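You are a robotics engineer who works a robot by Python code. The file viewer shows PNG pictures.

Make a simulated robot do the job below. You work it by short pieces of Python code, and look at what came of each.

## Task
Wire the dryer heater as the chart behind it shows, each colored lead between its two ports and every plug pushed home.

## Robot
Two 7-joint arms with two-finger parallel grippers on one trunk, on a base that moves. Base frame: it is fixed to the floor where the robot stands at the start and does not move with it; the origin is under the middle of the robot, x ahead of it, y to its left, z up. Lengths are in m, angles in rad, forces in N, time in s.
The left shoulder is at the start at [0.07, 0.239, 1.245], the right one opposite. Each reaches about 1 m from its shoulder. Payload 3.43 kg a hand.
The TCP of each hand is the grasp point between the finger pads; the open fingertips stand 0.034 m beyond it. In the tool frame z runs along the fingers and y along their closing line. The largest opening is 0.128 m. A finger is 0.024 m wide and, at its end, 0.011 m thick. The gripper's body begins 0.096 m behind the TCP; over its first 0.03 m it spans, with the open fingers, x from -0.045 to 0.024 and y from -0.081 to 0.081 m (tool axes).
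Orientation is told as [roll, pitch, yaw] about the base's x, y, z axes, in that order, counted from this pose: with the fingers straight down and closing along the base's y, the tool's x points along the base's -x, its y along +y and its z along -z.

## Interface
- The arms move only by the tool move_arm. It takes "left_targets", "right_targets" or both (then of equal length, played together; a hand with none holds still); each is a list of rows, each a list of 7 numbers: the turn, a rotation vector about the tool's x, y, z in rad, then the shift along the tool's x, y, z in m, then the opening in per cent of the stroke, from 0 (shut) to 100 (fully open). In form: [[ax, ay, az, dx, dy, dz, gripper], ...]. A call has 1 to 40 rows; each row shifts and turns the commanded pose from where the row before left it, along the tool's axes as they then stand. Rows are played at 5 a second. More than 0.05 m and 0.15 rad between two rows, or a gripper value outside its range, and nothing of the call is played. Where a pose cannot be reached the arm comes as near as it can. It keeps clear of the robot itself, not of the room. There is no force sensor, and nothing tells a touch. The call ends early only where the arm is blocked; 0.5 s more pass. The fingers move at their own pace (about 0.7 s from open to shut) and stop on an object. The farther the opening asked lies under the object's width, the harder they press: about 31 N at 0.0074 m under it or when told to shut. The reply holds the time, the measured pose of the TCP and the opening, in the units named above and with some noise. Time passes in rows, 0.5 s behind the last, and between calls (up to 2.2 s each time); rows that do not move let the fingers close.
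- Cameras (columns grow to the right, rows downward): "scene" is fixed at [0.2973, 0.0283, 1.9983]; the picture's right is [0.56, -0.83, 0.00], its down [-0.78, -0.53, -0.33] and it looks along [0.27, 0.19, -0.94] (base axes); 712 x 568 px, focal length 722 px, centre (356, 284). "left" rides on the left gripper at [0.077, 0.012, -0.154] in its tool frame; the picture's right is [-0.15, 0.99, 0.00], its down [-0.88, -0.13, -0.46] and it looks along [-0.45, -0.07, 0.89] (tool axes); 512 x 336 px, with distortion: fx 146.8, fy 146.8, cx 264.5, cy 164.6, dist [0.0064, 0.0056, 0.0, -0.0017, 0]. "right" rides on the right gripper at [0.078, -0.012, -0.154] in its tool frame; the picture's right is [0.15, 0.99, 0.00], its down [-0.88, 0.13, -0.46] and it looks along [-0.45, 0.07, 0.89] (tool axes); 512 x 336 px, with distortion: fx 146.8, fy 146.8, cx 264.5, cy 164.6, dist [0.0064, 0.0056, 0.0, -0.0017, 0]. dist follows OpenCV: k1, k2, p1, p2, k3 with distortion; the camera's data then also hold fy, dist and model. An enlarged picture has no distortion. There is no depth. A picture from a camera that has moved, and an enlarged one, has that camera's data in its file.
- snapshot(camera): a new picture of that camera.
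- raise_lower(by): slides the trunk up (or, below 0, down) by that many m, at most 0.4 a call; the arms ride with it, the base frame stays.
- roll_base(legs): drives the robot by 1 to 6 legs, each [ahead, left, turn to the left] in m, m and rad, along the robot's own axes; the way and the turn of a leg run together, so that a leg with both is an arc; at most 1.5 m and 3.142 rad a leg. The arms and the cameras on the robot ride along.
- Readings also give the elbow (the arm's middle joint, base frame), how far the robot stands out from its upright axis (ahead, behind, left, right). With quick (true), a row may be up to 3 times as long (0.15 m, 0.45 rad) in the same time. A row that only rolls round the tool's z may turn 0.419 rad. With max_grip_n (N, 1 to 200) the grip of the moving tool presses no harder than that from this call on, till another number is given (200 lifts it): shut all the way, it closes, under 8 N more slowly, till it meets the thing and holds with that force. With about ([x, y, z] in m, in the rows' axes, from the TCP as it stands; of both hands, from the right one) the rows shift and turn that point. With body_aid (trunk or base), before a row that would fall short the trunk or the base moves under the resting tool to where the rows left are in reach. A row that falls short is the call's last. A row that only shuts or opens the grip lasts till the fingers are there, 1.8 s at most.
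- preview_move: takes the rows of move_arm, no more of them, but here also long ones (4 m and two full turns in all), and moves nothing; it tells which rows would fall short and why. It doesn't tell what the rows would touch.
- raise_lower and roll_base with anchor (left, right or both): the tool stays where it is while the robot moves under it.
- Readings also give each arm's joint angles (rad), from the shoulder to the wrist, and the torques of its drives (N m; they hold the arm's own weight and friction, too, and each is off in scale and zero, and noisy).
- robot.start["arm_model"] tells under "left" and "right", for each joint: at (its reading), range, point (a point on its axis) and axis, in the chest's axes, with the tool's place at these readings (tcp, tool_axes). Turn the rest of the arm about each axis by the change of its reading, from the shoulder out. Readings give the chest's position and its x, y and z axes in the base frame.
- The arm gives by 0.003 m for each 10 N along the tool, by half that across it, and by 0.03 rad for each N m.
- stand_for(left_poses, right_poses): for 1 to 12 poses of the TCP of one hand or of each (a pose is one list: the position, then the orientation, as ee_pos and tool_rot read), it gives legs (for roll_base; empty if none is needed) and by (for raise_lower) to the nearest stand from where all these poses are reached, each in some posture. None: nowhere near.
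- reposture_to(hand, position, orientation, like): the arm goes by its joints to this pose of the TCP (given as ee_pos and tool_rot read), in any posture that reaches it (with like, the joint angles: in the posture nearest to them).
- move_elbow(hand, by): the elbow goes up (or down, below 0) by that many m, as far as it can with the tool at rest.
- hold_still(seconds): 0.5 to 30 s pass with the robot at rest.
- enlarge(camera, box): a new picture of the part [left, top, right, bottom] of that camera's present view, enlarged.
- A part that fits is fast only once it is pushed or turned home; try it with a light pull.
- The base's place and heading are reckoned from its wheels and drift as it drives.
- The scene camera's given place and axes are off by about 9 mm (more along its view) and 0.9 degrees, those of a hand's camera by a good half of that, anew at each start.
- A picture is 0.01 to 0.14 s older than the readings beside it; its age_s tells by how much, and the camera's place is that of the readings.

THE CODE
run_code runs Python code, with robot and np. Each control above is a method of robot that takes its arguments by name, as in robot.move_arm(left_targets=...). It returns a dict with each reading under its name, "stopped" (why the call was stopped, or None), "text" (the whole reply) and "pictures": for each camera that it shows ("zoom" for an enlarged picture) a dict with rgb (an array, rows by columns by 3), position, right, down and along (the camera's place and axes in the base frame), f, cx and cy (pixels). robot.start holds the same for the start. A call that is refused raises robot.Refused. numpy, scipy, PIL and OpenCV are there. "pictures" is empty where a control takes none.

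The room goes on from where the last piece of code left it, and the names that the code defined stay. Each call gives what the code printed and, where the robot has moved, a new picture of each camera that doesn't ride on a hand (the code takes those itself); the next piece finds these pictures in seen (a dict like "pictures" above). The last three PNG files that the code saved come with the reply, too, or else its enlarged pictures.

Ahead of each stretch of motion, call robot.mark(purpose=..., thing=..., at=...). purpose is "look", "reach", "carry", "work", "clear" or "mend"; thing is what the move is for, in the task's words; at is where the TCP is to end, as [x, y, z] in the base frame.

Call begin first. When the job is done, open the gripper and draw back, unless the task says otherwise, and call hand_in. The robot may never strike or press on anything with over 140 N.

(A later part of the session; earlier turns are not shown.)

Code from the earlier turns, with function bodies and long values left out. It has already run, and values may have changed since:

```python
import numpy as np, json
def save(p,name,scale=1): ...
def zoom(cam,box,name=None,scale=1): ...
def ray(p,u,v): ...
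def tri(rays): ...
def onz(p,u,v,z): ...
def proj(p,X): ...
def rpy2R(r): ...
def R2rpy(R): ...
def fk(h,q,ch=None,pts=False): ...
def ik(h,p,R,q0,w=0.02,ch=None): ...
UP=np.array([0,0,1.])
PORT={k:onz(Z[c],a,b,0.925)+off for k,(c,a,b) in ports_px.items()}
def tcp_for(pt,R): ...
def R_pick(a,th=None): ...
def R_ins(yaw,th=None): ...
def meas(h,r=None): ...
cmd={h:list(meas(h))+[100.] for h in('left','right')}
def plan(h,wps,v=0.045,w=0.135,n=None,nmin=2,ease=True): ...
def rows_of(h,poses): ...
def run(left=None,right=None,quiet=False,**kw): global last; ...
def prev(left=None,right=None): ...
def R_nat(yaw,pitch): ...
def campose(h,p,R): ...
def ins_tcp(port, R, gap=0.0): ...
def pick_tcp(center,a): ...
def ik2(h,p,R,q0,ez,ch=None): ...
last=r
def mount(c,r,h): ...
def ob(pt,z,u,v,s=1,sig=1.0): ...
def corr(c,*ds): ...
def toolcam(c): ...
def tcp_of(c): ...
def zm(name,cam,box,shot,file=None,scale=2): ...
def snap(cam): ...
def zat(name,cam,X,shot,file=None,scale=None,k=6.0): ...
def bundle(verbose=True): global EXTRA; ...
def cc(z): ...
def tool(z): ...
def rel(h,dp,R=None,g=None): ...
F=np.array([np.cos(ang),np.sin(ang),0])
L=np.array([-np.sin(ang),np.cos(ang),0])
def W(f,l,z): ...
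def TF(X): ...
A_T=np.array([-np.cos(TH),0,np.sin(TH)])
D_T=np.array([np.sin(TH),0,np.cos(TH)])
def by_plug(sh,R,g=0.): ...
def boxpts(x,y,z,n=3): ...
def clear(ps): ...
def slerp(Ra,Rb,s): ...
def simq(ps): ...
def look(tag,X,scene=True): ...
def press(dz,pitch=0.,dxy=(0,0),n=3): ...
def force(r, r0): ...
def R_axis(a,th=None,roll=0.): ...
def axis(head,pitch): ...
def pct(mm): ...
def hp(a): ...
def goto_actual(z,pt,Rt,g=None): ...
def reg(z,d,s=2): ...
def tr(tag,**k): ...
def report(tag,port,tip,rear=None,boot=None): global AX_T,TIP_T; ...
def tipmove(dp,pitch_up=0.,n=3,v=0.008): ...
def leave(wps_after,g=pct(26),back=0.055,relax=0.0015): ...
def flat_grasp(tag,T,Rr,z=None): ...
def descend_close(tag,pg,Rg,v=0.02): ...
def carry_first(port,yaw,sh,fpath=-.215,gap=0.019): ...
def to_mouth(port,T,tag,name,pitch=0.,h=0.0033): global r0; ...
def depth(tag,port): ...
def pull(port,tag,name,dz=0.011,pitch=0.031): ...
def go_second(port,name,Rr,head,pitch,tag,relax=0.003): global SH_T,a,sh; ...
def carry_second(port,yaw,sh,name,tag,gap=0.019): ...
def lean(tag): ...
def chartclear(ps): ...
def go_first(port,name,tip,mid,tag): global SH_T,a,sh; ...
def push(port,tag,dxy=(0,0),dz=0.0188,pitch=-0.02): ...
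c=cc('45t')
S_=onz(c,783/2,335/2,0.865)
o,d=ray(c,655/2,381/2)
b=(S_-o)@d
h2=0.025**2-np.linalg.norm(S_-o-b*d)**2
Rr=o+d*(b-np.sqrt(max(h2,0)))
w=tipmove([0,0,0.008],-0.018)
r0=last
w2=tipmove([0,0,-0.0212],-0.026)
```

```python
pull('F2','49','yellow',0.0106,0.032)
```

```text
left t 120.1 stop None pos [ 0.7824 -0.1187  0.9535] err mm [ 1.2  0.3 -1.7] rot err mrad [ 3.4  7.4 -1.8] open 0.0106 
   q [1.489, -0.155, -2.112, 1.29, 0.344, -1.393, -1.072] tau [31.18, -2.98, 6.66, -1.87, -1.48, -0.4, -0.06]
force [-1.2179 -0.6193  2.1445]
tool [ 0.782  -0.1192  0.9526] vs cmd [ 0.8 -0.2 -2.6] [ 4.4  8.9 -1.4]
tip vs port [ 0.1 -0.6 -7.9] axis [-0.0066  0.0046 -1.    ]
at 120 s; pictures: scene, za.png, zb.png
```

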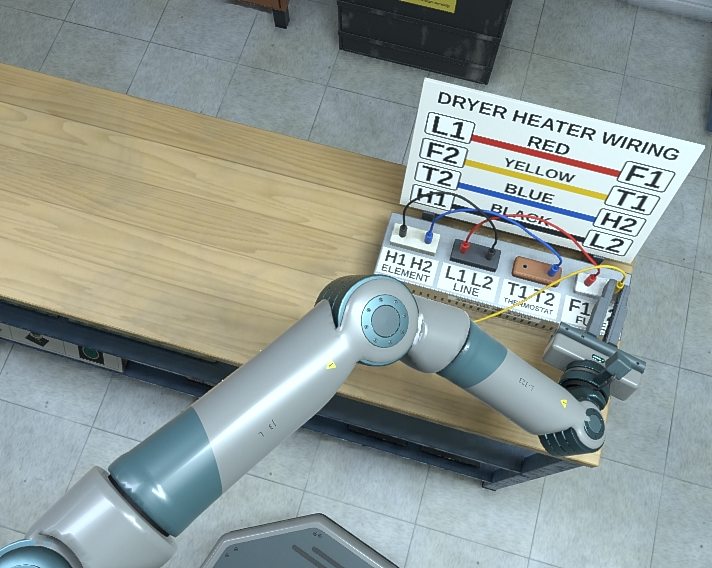

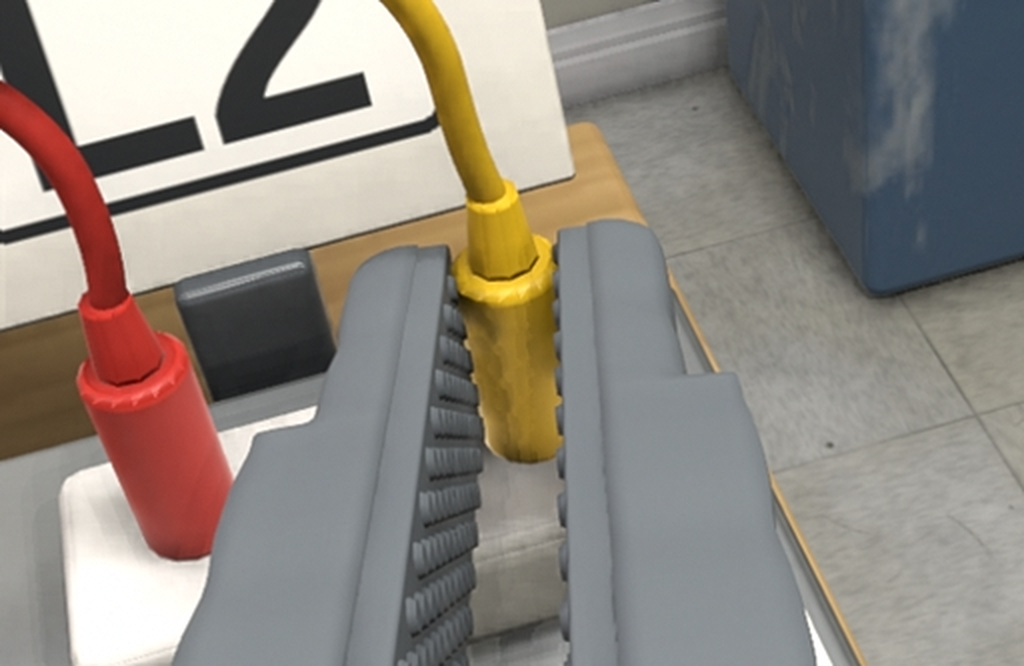

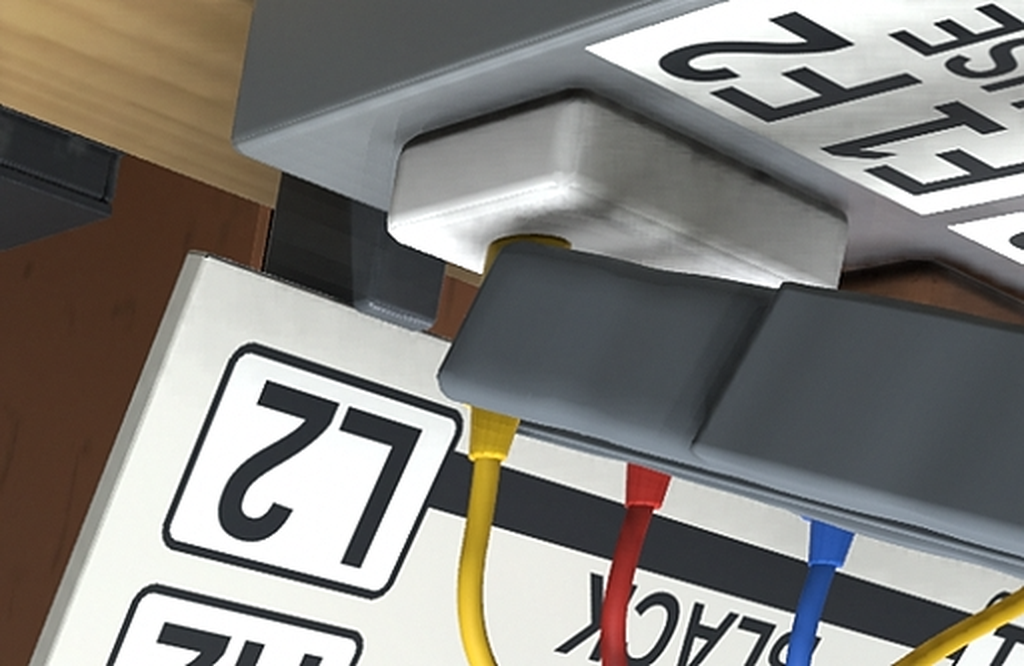

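```python
SH_T=A_T*0.027+D_T*0.029
a=axis(128,-26); ROLL=np.radians(10)
if R_axis(a,roll=ROLL)[:,2]@F < R_axis(a)[:,2]@F: ROLL=-ROLL
Rg=R_axis(a,roll=ROLL); sh=W(-.1116,.2284,0.865); pg=sh-Rg@SH_T; hov=pg-Rg[:,2]*0.06; print(ROLL,Rg[:,2]@F,TF(hov))
Rc=cmd['left'][1]; g=pct(24); th=TF(hov)
o,wps=leave([(W(-.165,.05,1.005),slerp(Rc,Rg,.35),g),(W(th[0]-.025,th[1]-.06,.995),slerp(Rc,Rg,.85),g),(hov,Rg,g)],g=pct(24),relax=0.002)
sv=list(cmd['left']); cmd['left']=list(o[0]); ps=plan('left',wps,v=0.04,w=0.13); cmd['left']=sv
clear(ps); chartclear(ps); simq(ps+[(pg,Rg,g)])
t=robot.preview_move(left_targets=rows_of('left',o+ps+[(pg,Rg,g)]))['text']; print(t)
if 'every row' in t:
    robot.mark(purpose='clear',thing='yellow plug in F2',at=list(map(float,ps[2][0])))
    run(left=o,quiet=True)
    robot.mark(purpose='reach',thing='yellow lead, second plug',at=list(map(float,hov)))
    run(left=ps); look('50',sh-a*0.01)
```

```text
-0.17453292519943295 0.18716359702076102 [-0.1235  0.2178  0.9614]
body [80, 90, 109, 130, 149, 162, 172, 180, 187, 192, 197, 190, 166, 155]
fing [7, 36, 45, 103, 109, 110, 107, 105, 102, 99, 96, 86, 70, 63]
chart [75, 110, 142, 172, 194, 205, 207, 206, 203, 198, 191, 178, 163, 155]
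q end [ 1.65  0.32 -2.01  1.67  1.4  -1.13 -2.57] 0.0 elbow [0.4879 0.341  1.2721]
every row is in reach
left t 125.0 stop None pos [0.6272 0.0569 0.9632] err mm [-1.5  1.4  1.8] rot err mrad [ 6.9  0.3 -3.3] open 0.0234 
   q [1.772, 0.337, -1.981, 1.756, 1.494, -1.196, -2.553] tau [29.21, -1.12, 7.0, -1.46, -0.43, 0.49, 0.02]
tool [0.6279 0.0574 0.9626] vs cmd [-0.8  1.9  1.2] [ 6.6 -0.9 -3.8]
at 125 s; pictures: scene, za.png, zb.png, zc.png
```

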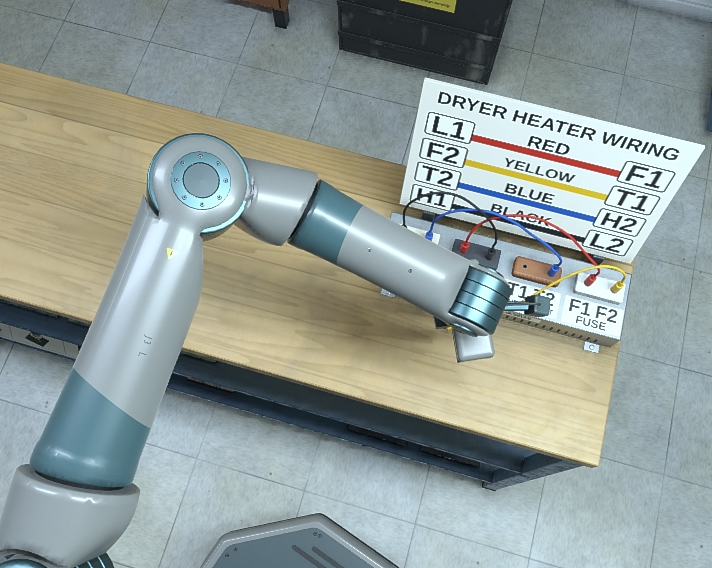

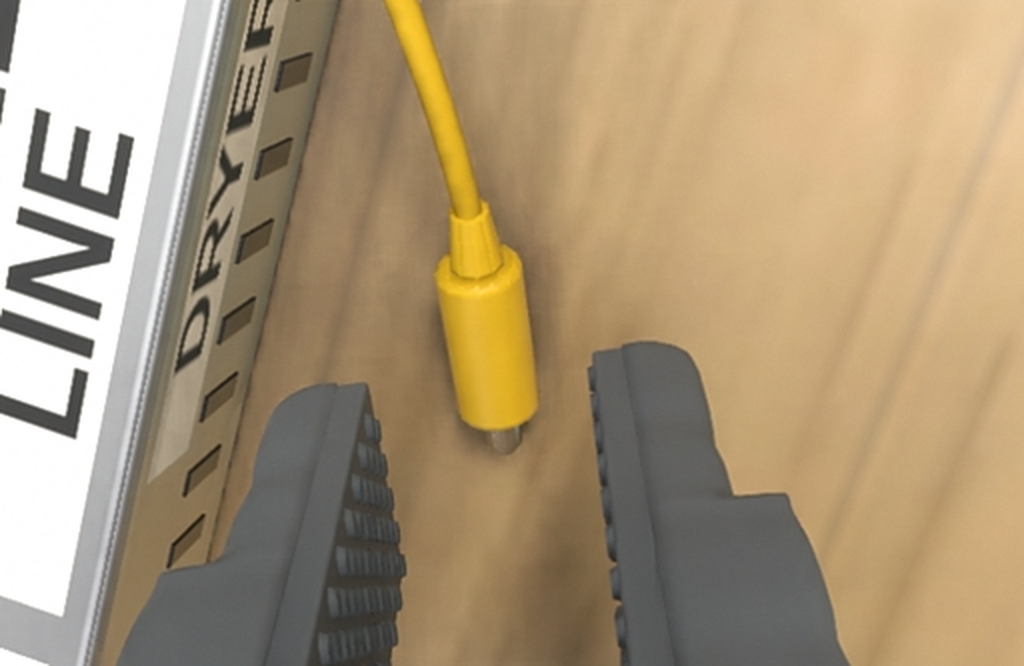

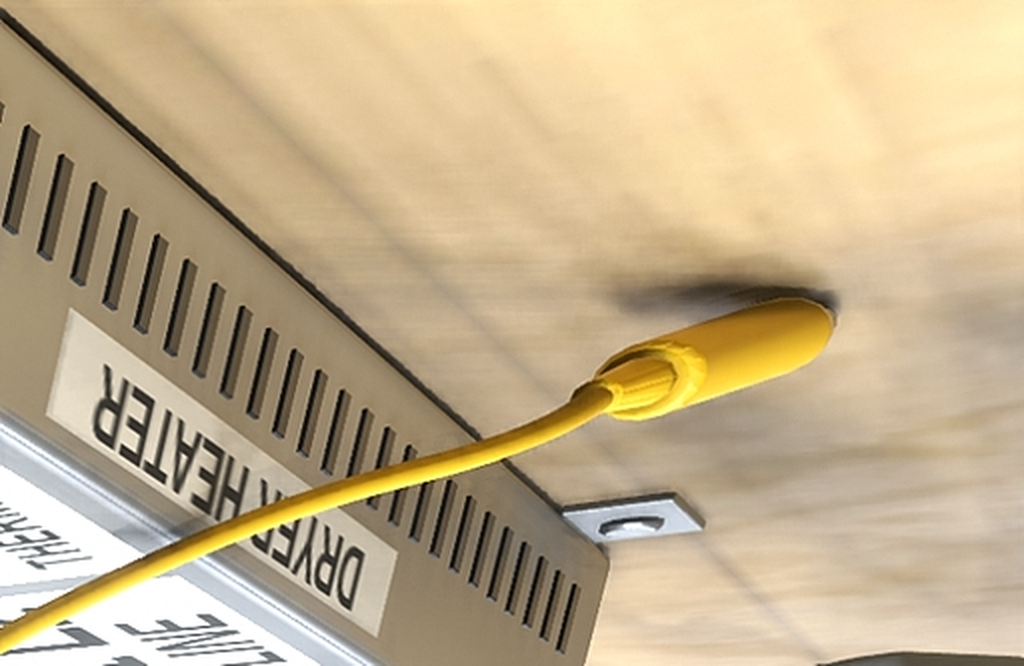

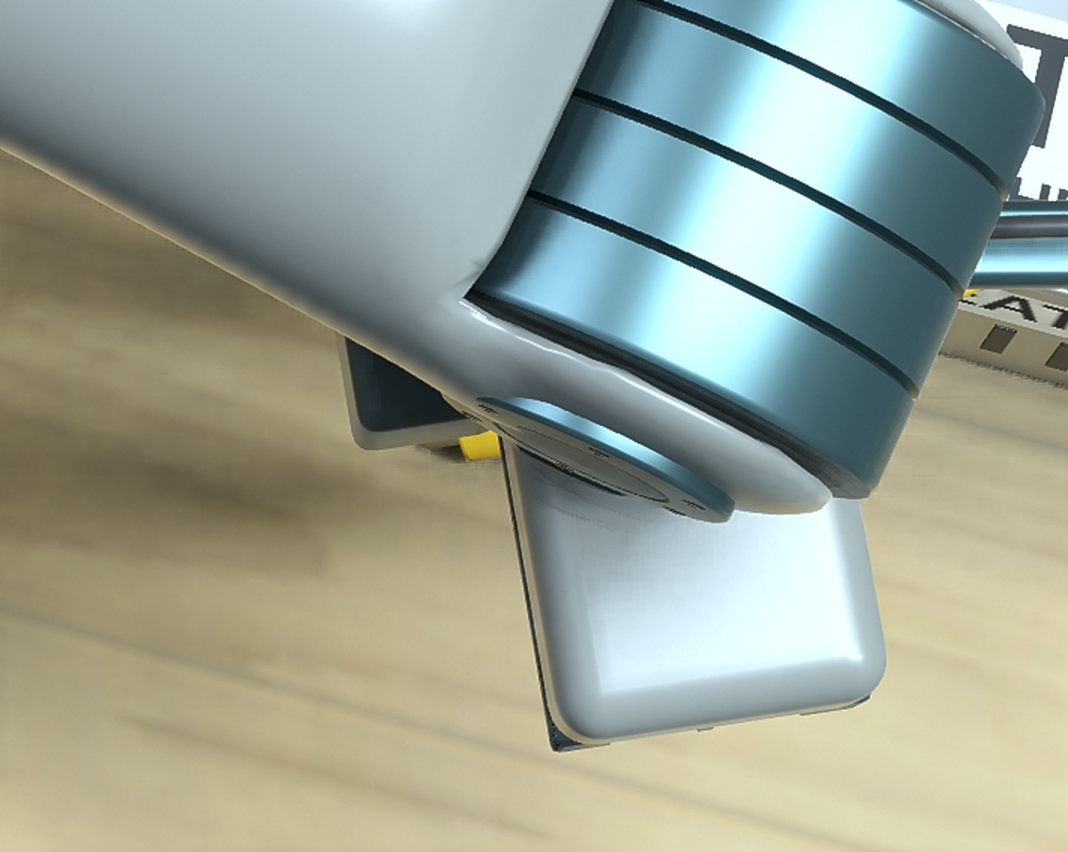

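```python
reg('50l',dict(Lfl=(63,616))); reg('50r',dict(sL=(631,527)))
Rr,e=tr('50',l=(479,270),r=(651,380)); B,e2=tr('50',l=(470,210),r=(592,397)); print(TF(Rr),e,TF(B),e2,hp(Rr-B))
for z in(0.861,0.862,0.863):
    T=onz(cc('50l'),504/2,436/2,z); print(z,TF(T),hp(T-Rr),hp(T-B),np.linalg.norm(T-Rr),np.linalg.norm(T-B))
T=onz(cc('50l'),504/2,436/2,0.8618); a=T-B; a/=np.linalg.norm(a); Rg=R_axis(a,roll=ROLL); sh=T-a*0.0067; pg=sh-Rg@SH_T
fp=np.array([[x,s*(.0117+t),z] for x in(-.012,.012) for s in(-1,1) for t,z in((.011,.034),(.013,.01),(.02,.008),(.021,-.02))])
X=TF(pg+fp@Rg.T); print('finger max F',X[X[:,2]<0.915][:,0].max(),'min z',X[:,2].min())
```

```text
50l reg [ 0.8 -0.7  0.2  1.4  2.   0.3] res [ 0.2 -0.2]
50r reg [ 0.1 -0.2 -0.2  1.   1.1 -0.9] res [ 0.  -0.1]
[-0.1036  0.2104  0.8761] [0.19 0.19] [-0.1003  0.2018  0.8802] [0.2 0.2] (np.float64(128.67663450979617), np.float64(-24.247580563409908))
0.861 [-0.1123  0.2376  0.861 ] (np.float64(125.33609935160845), np.float64(-27.825136464047787)) (np.float64(126.14939293230533), np.float64(-26.98137270232121)) 0.03230855112572412 0.04237071763098725
0.862 [-0.1124  0.2373  0.862 ] (np.float64(125.71911037830948), np.float64(-26.476023825169555)) (np.float64(126.44498605049264), np.float64(-25.942185183793853)) 0.03158384528659003 0.04165743721733162
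0.863 [-0.1125  0.2369  0.863 ] (np.float64(126.11036225107912), np.float64(-25.063356751521823)) (np.float64(126.74532733820733), np.float64(-24.86656289184862)) 0.030878635879759843 0.04095925416716971
finger max F -0.07667635824196758 min z 0.8640405691784773
at 125 s; pictures: none, as the robot has not moved
```

```python
robot.mark(purpose='reach',thing='yellow lead, second plug',at=list(map(float,pg)))
r=descend_close('50',pg,Rg,v=0.02)
look('51',sh-a*.01,scene=False); print(tool('51l')[0]-pg)
```

```text
delta [ 0.0123  0.0042 -0.0596]
body [148, 133, 116, 102, 95]
fing [56, 41, 24, -31, -38]
left t 127.6 stop None pos [0.64   0.0601 0.9011] err mm [-1.   0.4 -0.7] rot err mrad [2.  2.4 1.3] open 0.0107 
   q [1.672, 0.321, -2.025, 1.684, 1.408, -1.121, -2.587] tau [30.74, -1.91, 7.43, -1.25, -0.33, 0.34, 0.01]
tool [0.6399 0.0607 0.9015] vs cmd [-1.1  1.  -0.4] [ 3.2  0.9 -1. ]
[ 0.0002  0.0003 -0.0008]
at 128 s; pictures: scene, za.png, zb.png
```

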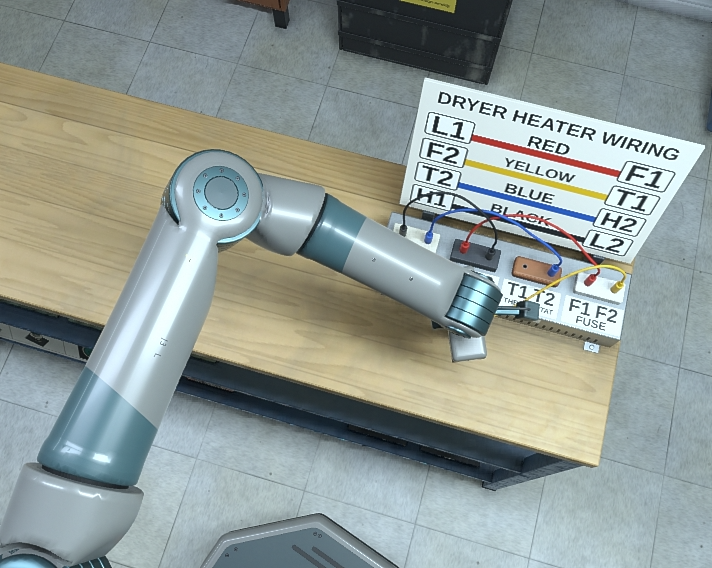

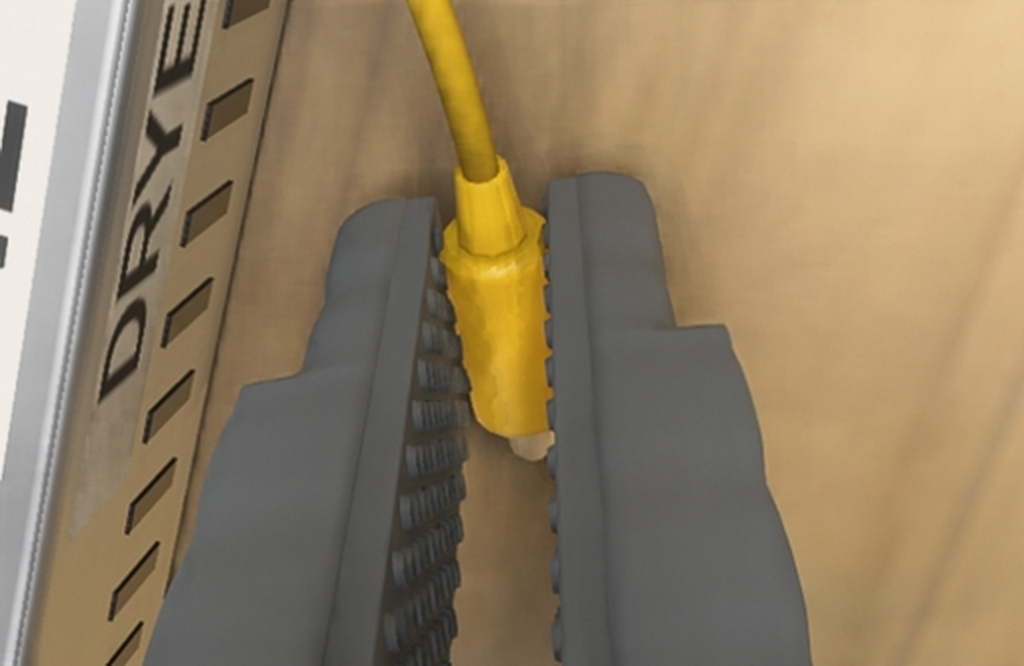

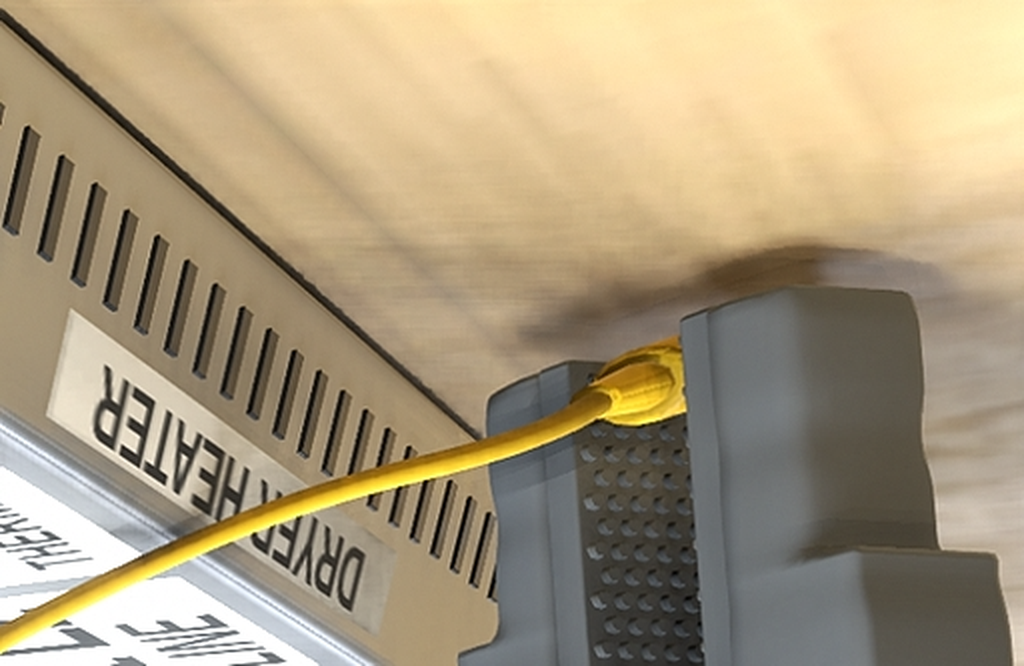

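```python
carry_second('T1',12,sh,'yellow','52')
```

```text
body [108, 129, 150, 160, 163, 163, 159, 152, 144, 137, 129, 122, 107, 99]
fing [-24, 1, 19, 35, 48, 51, 55, 49, 47, 46, 49, 52, 27, 22]
q end [ 1.47  0.17 -1.97  1.7   0.24 -1.63 -1.11] 0.0 elbow [0.4971 0.2758 1.1918]
every row is in reach
left t 131.0 stop None pos [0.7428 0.0142 0.9743] err mm [1.7 0.1 0.6] rot err mrad [ 5.8 -1.1 -1.8] open 0.0107 
   q [1.504, 0.152, -2.007, 1.707, 0.272, -1.63, -1.089] tau [30.07, -1.79, 7.07, -0.12, -1.22, -0.07, -0.15]
tool [0.7411 0.0133 0.9738] vs cmd [-0.  -0.8  0.1] [ 5.7 -1.2 -5.7]
at 131 s; pictures: scene, za.png, zb.png, zc.png
```

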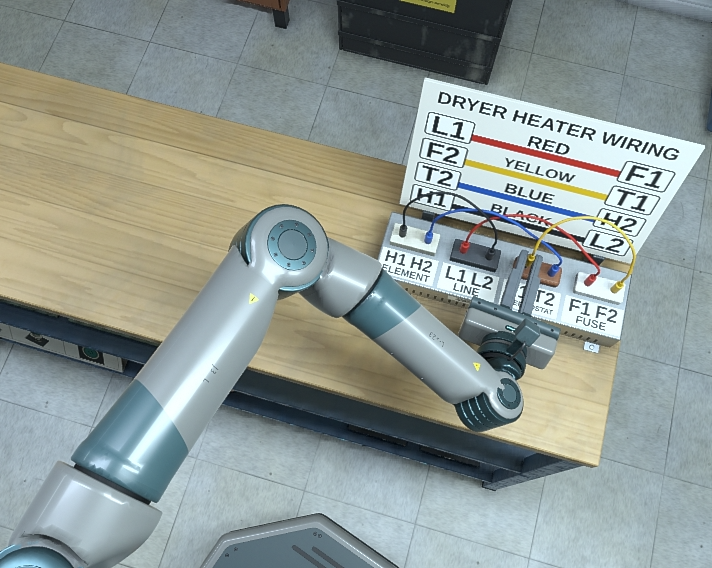

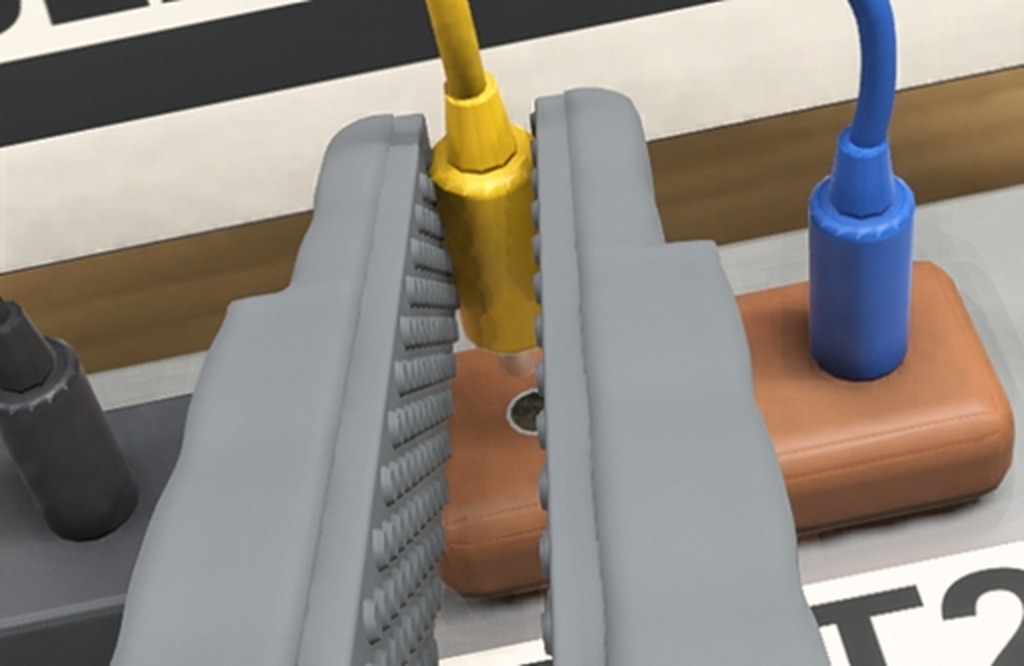

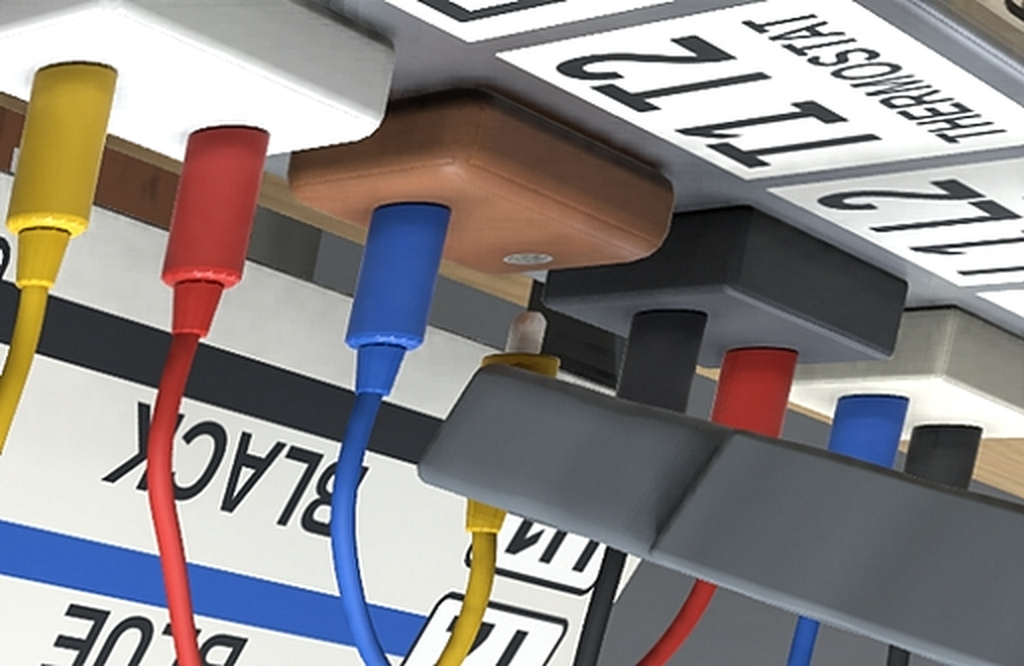

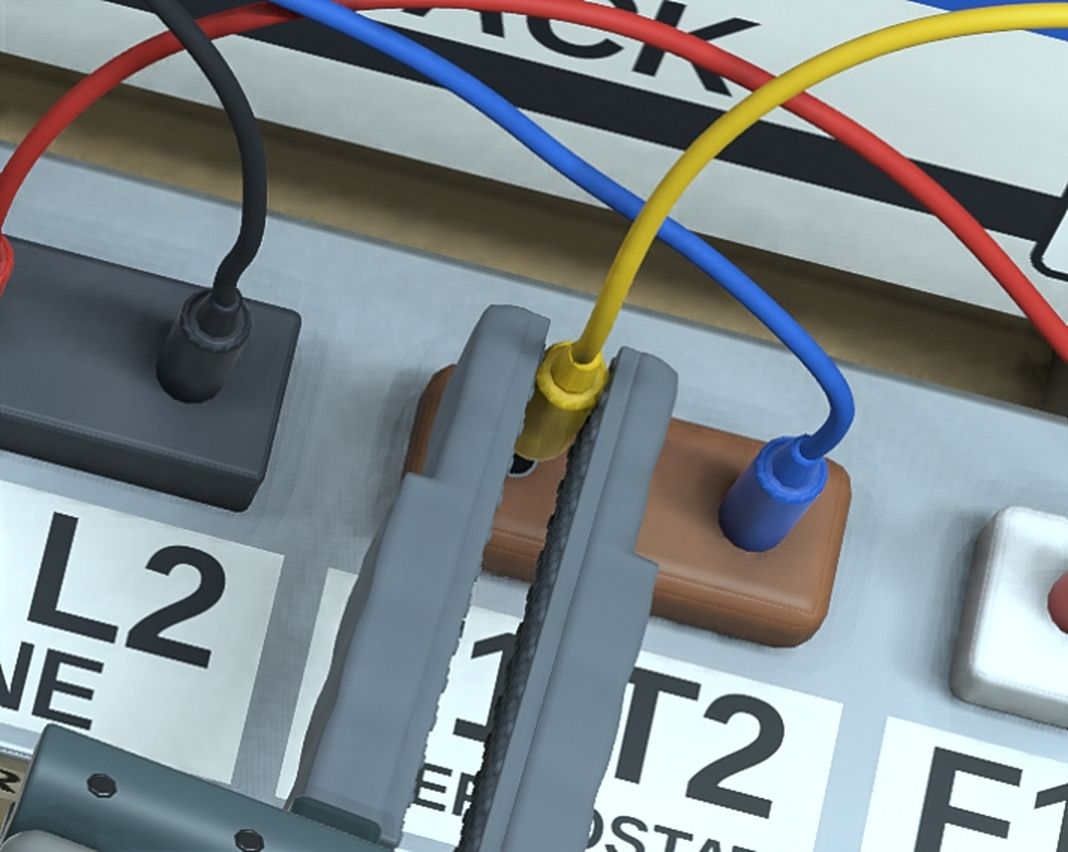

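```python
reg('52l',dict(T1=(535,412)))
reg('52r',dict(T1=(528,258)))
T=report('52','T1',dict(l=(518,359),r=(528,325)),dict(l=(481,160),s=(572,374)),dict(l=(468,87),r=(484,528)))
ln=lean('52')
if np.linalg.norm((T-PORT['T1'])[:2])<0.004 and abs(ln)<0.08: to_mouth('T1',T+[0.0006,0.0003,0],'53','yellow',-0.5*ln)
```

```text
52l reg [-0.7  0.   0.  -0.1 -1.4  0.1] res [-0.2  0. ]
52r reg [ 0.1 -0.2 -0.2  0.9  1.  -0.5] res [ 0.1 -0.1]
tip-port mm [-2.4 -0.  13.3] [0.28 0.28] tool [-21.7  -0.3  36.7]
rear [-2.  -0.4 44.9] [0.17 0.17] len 31.6 tool [ 8.1 -0.  26.3]
boot [-1.9 -0.4 54.6] [0.14 0.14] len 41.4 tool [17.3 -0.1 23.1]
axis in base [-0.0125  0.004  -0.9999] angle in tool 19.206264146838567
lean fwd -0.01137274271238826
move [  1.8149  -0.2502 -10.0016]
left t 132.1 stop None pos [0.7427 0.0133 0.9655] err mm [-0.1 -0.6  1.9] rot err mrad [ 4.6  4.4 -2.8] open 0.0107 
   q [1.489, 0.147, -2.012, 1.689, 0.26, -1.621, -1.086] tau [29.14, -2.21, 6.56, -0.71, -1.15, -0.01, -0.03]
tool [0.7426 0.0141 0.9638] vs cmd [-0.2  0.3  0.2] [ 4.8  5.4 -3. ]
tip vs port [-0.8 -0.1  3.2] axis [-0.0134  0.0032 -0.9999]
at 132 s; pictures: scene, za.png, zb.png
```

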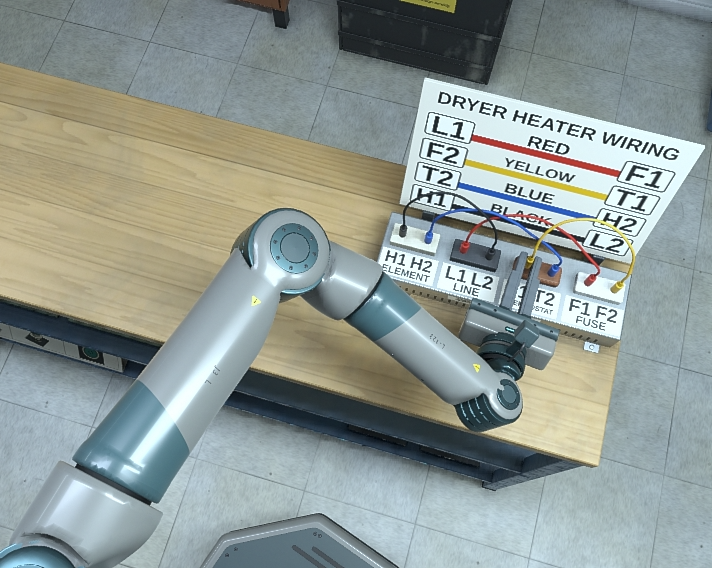

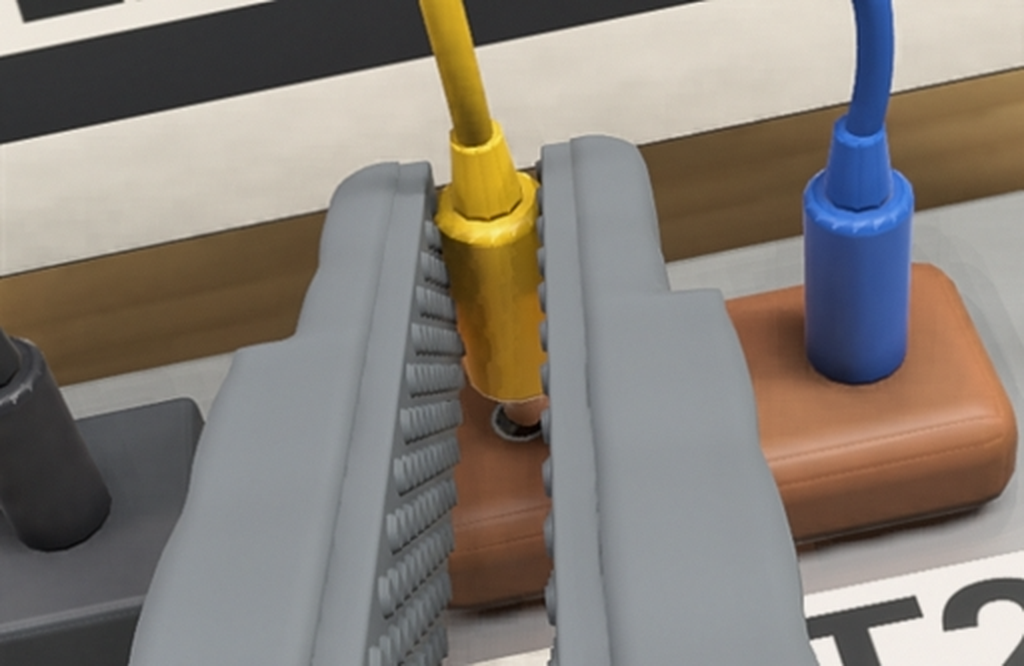

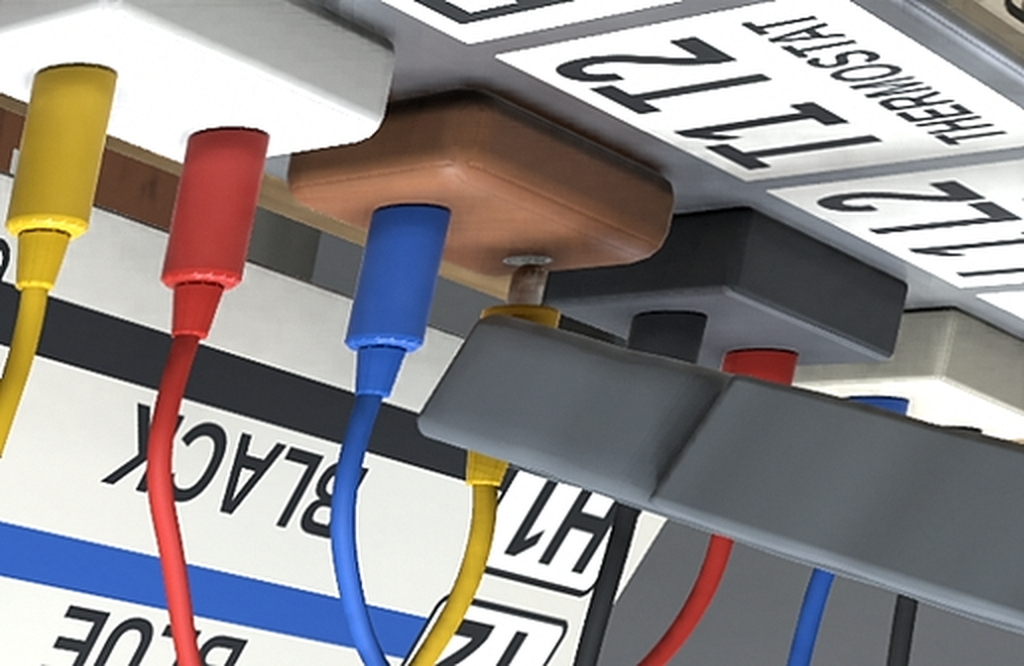

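```python
reg('53l',dict(T1=(521,421)))
reg('53r',dict(T1=(527,260)))
T=report('53','T1',dict(l=(524,408),r=(529,277)),None,dict(l=(474,136),r=(484,481)))
d=PORT['T1']-T
if np.linalg.norm(d[:2])<0.003: push('T1','54',(d[0]*.8,d[1]*.8),0.0191,-0.018)
```

```text
53l reg [ 0.5 -0.4  0.   0.7  1.  -0. ] res [ 0.1 -0.1]
53r reg [ 0.2 -0.3 -0.2  1.   1.  -0.6] res [ 0.1 -0.1]
tip-port mm [-1.1 -1.   3.7] [0.06 0.06] tool [-21.7  -0.2  35.9]
boot [-0.5 -1.3 45. ] [0.25 0.25] len 41.3 tool [17.3 -0.1 22.3]
axis in base [-0.0135  0.0024 -0.9999] angle in tool 19.15502352507355
left t 133.6 stop None pos [0.7443 0.0141 0.9527] err mm [ 0.1 -0.7  7.7] rot err mrad [  9.  -23.3  -2.6] open 0.0107 
   q [1.466, 0.14, -2.023, 1.66, 0.236, -1.613, -1.075] tau [18.21, -1.84, 1.58, 0.23, 2.17, 2.05, -0.01]
force [  1.6244  -0.4018 -16.2355]
tool [0.7433 0.0146 0.9538] vs cmd [-0.9 -0.2  8.8] [  9.3 -22.8  -1.6]
tip vs port [-0.5  0.2 -6.3] axis [-0.0037  0.0037 -1.    ]
at 134 s; pictures: scene, za.png, zb.png
```

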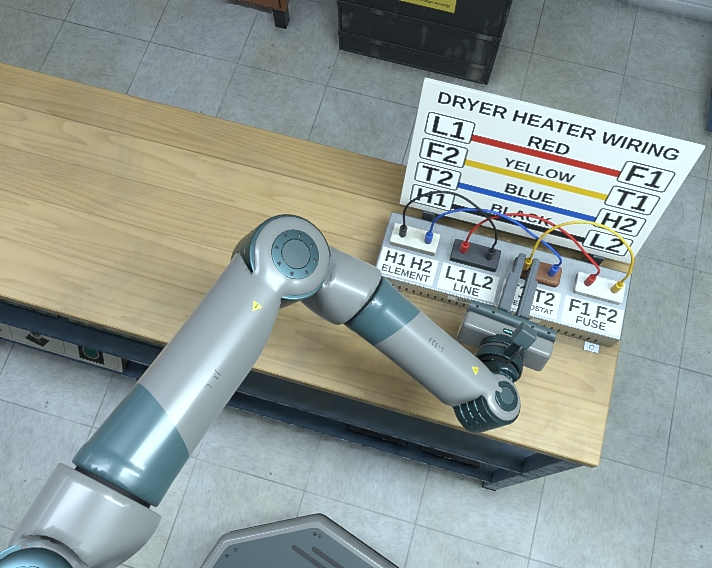

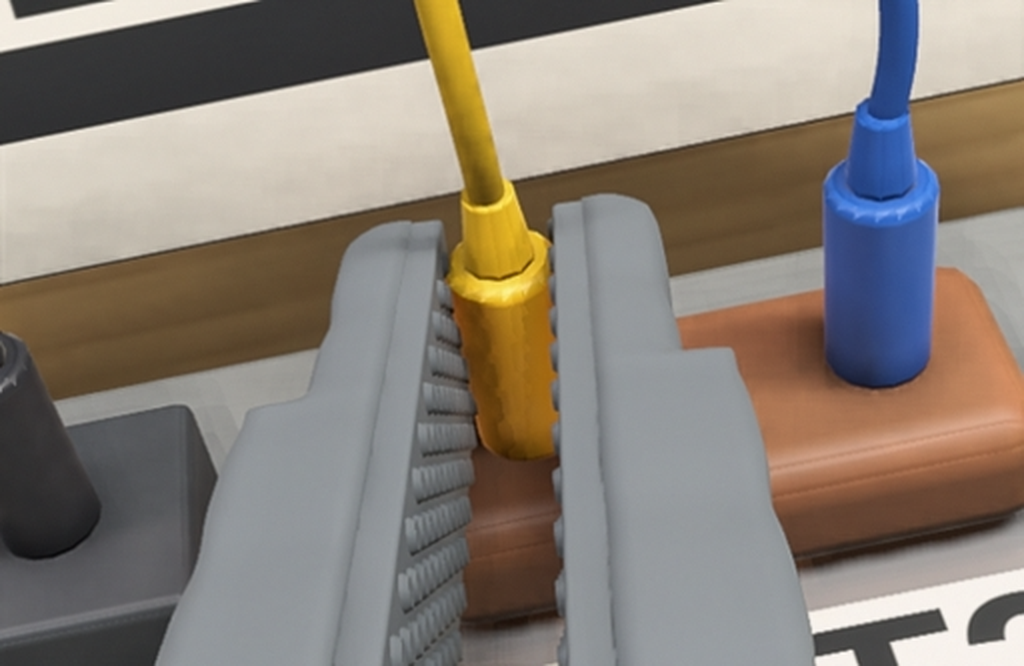

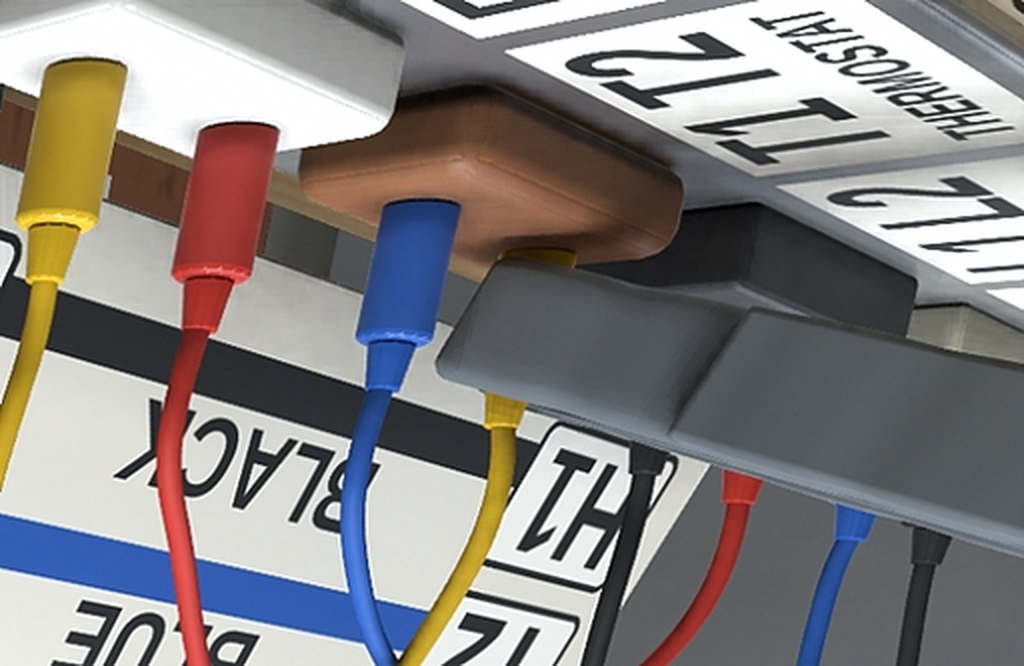

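```python
pull('T1','55','yellow',0.0107,0.030)
```

```text
left t 134.5 stop None pos [0.7443 0.0139 0.9527] err mm [ 1.1 -0.7 -2.2] rot err mrad [6.8 5.9 1.8] open 0.0107 
   q [1.468, 0.14, -2.025, 1.669, 0.236, -1.625, -1.075] tau [31.45, -1.65, 7.23, -1.01, -1.49, -0.41, -0.13]
force [0.0373 0.7015 2.5315]
tool [0.7431 0.0141 0.9537] vs cmd [-0.1 -0.5 -1.2] [ 7.9  6.3 -0.8]
tip vs port [-0.6 -0.2 -6.4] axis [-0.0034  0.0085 -1.    ]
at 135 s; pictures: scene, za.png, zb.png
```

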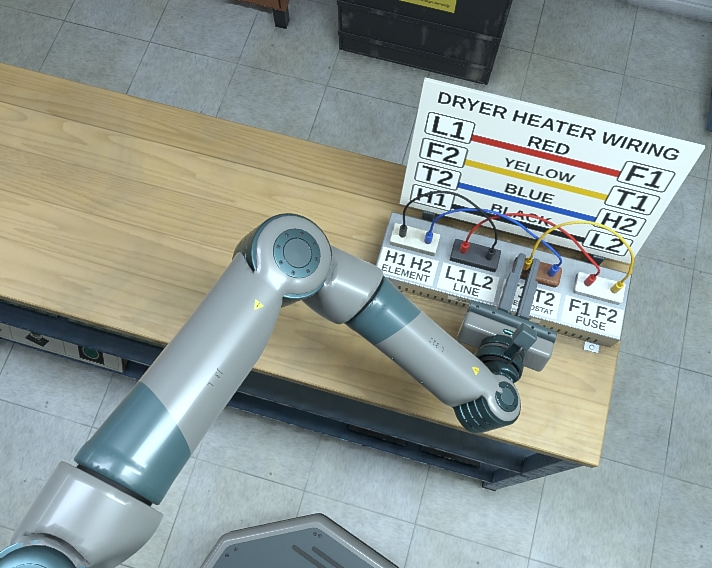

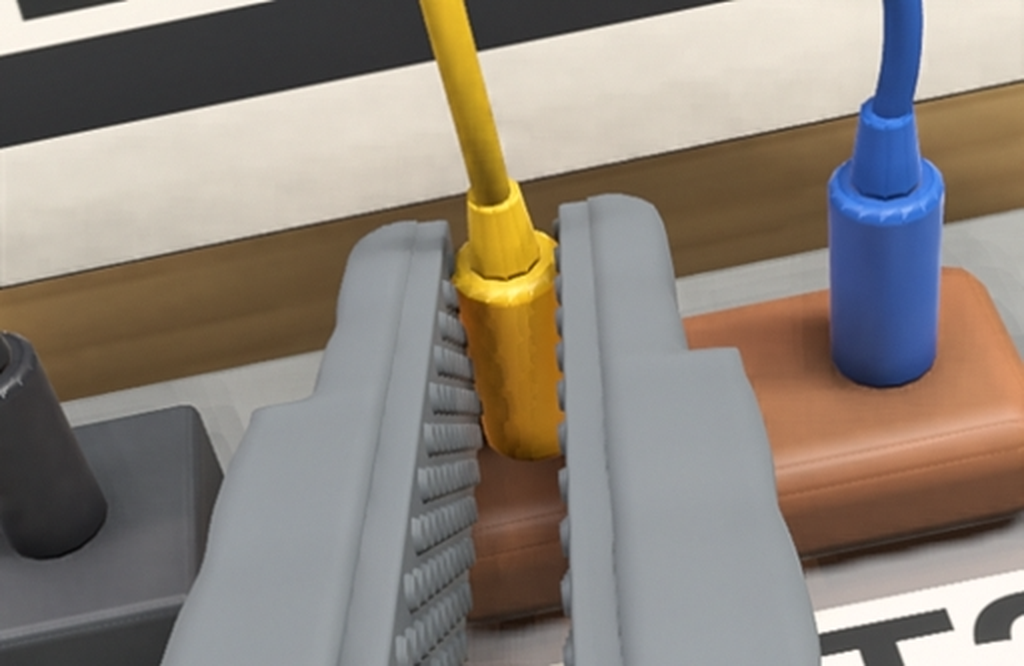

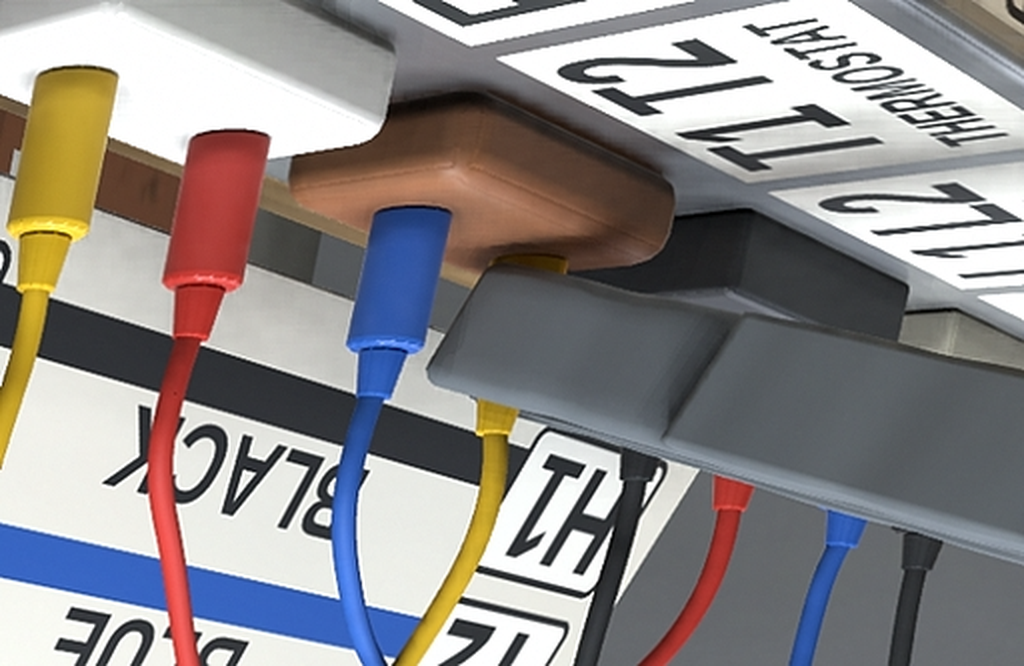

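```python
p0,Rc,_=cmd['left']; end=p0-Rc[:,2]*0.17+UP*0.04+L*0.03
o,wps=leave([(end,Rc,100.)],g=pct(24),relax=0.002)
sv=list(cmd['left']); cmd['left']=list(o[0]); ps=plan('left',wps,v=0.04); cmd['left']=sv
t=robot.preview_move(left_targets=rows_of('left',o+ps))['text']; print(t)
if 'every row' in t:
    robot.mark(purpose='clear',thing='wired dryer heater',at=list(map(float,end)))
    run(left=o,quiet=True); run(left=ps)
    zm('f1','right',[340,88,440,153],'Rf','za.png',2)
    zm('f2','scene',[370,175,650,365],'S','zc.png',1.5)
    c=snap('left'); u=[proj(c,PORT[k]+UP*.015) for k in('H1','F2')]; print(u)
    zm('f3','left',[u[0][0]-15,min(u[0][1],u[1][1])-70,u[1][0]+15,max(u[0][1],u[1][1])+25],'Lf','zb.png',2)
```

```text
every row is in reach
left t 137.3 stop None pos [0.5796 0.0092 1.0513] err mm [ 2.7 -0.5  1.1] rot err mrad [-0.2  2.4 -4.9] open 0.1282 
   q [1.751, 0.016, -2.103, 2.206, 0.599, -2.021, -0.707] tau [25.59, -0.86, 5.55, -0.11, -0.75, -0.55, -0.14]
[array([199.97  , 152.6828]), array([331.1968, 126.5342])]
at 137 s; pictures: scene, za.png, zc.png, zb.png
```

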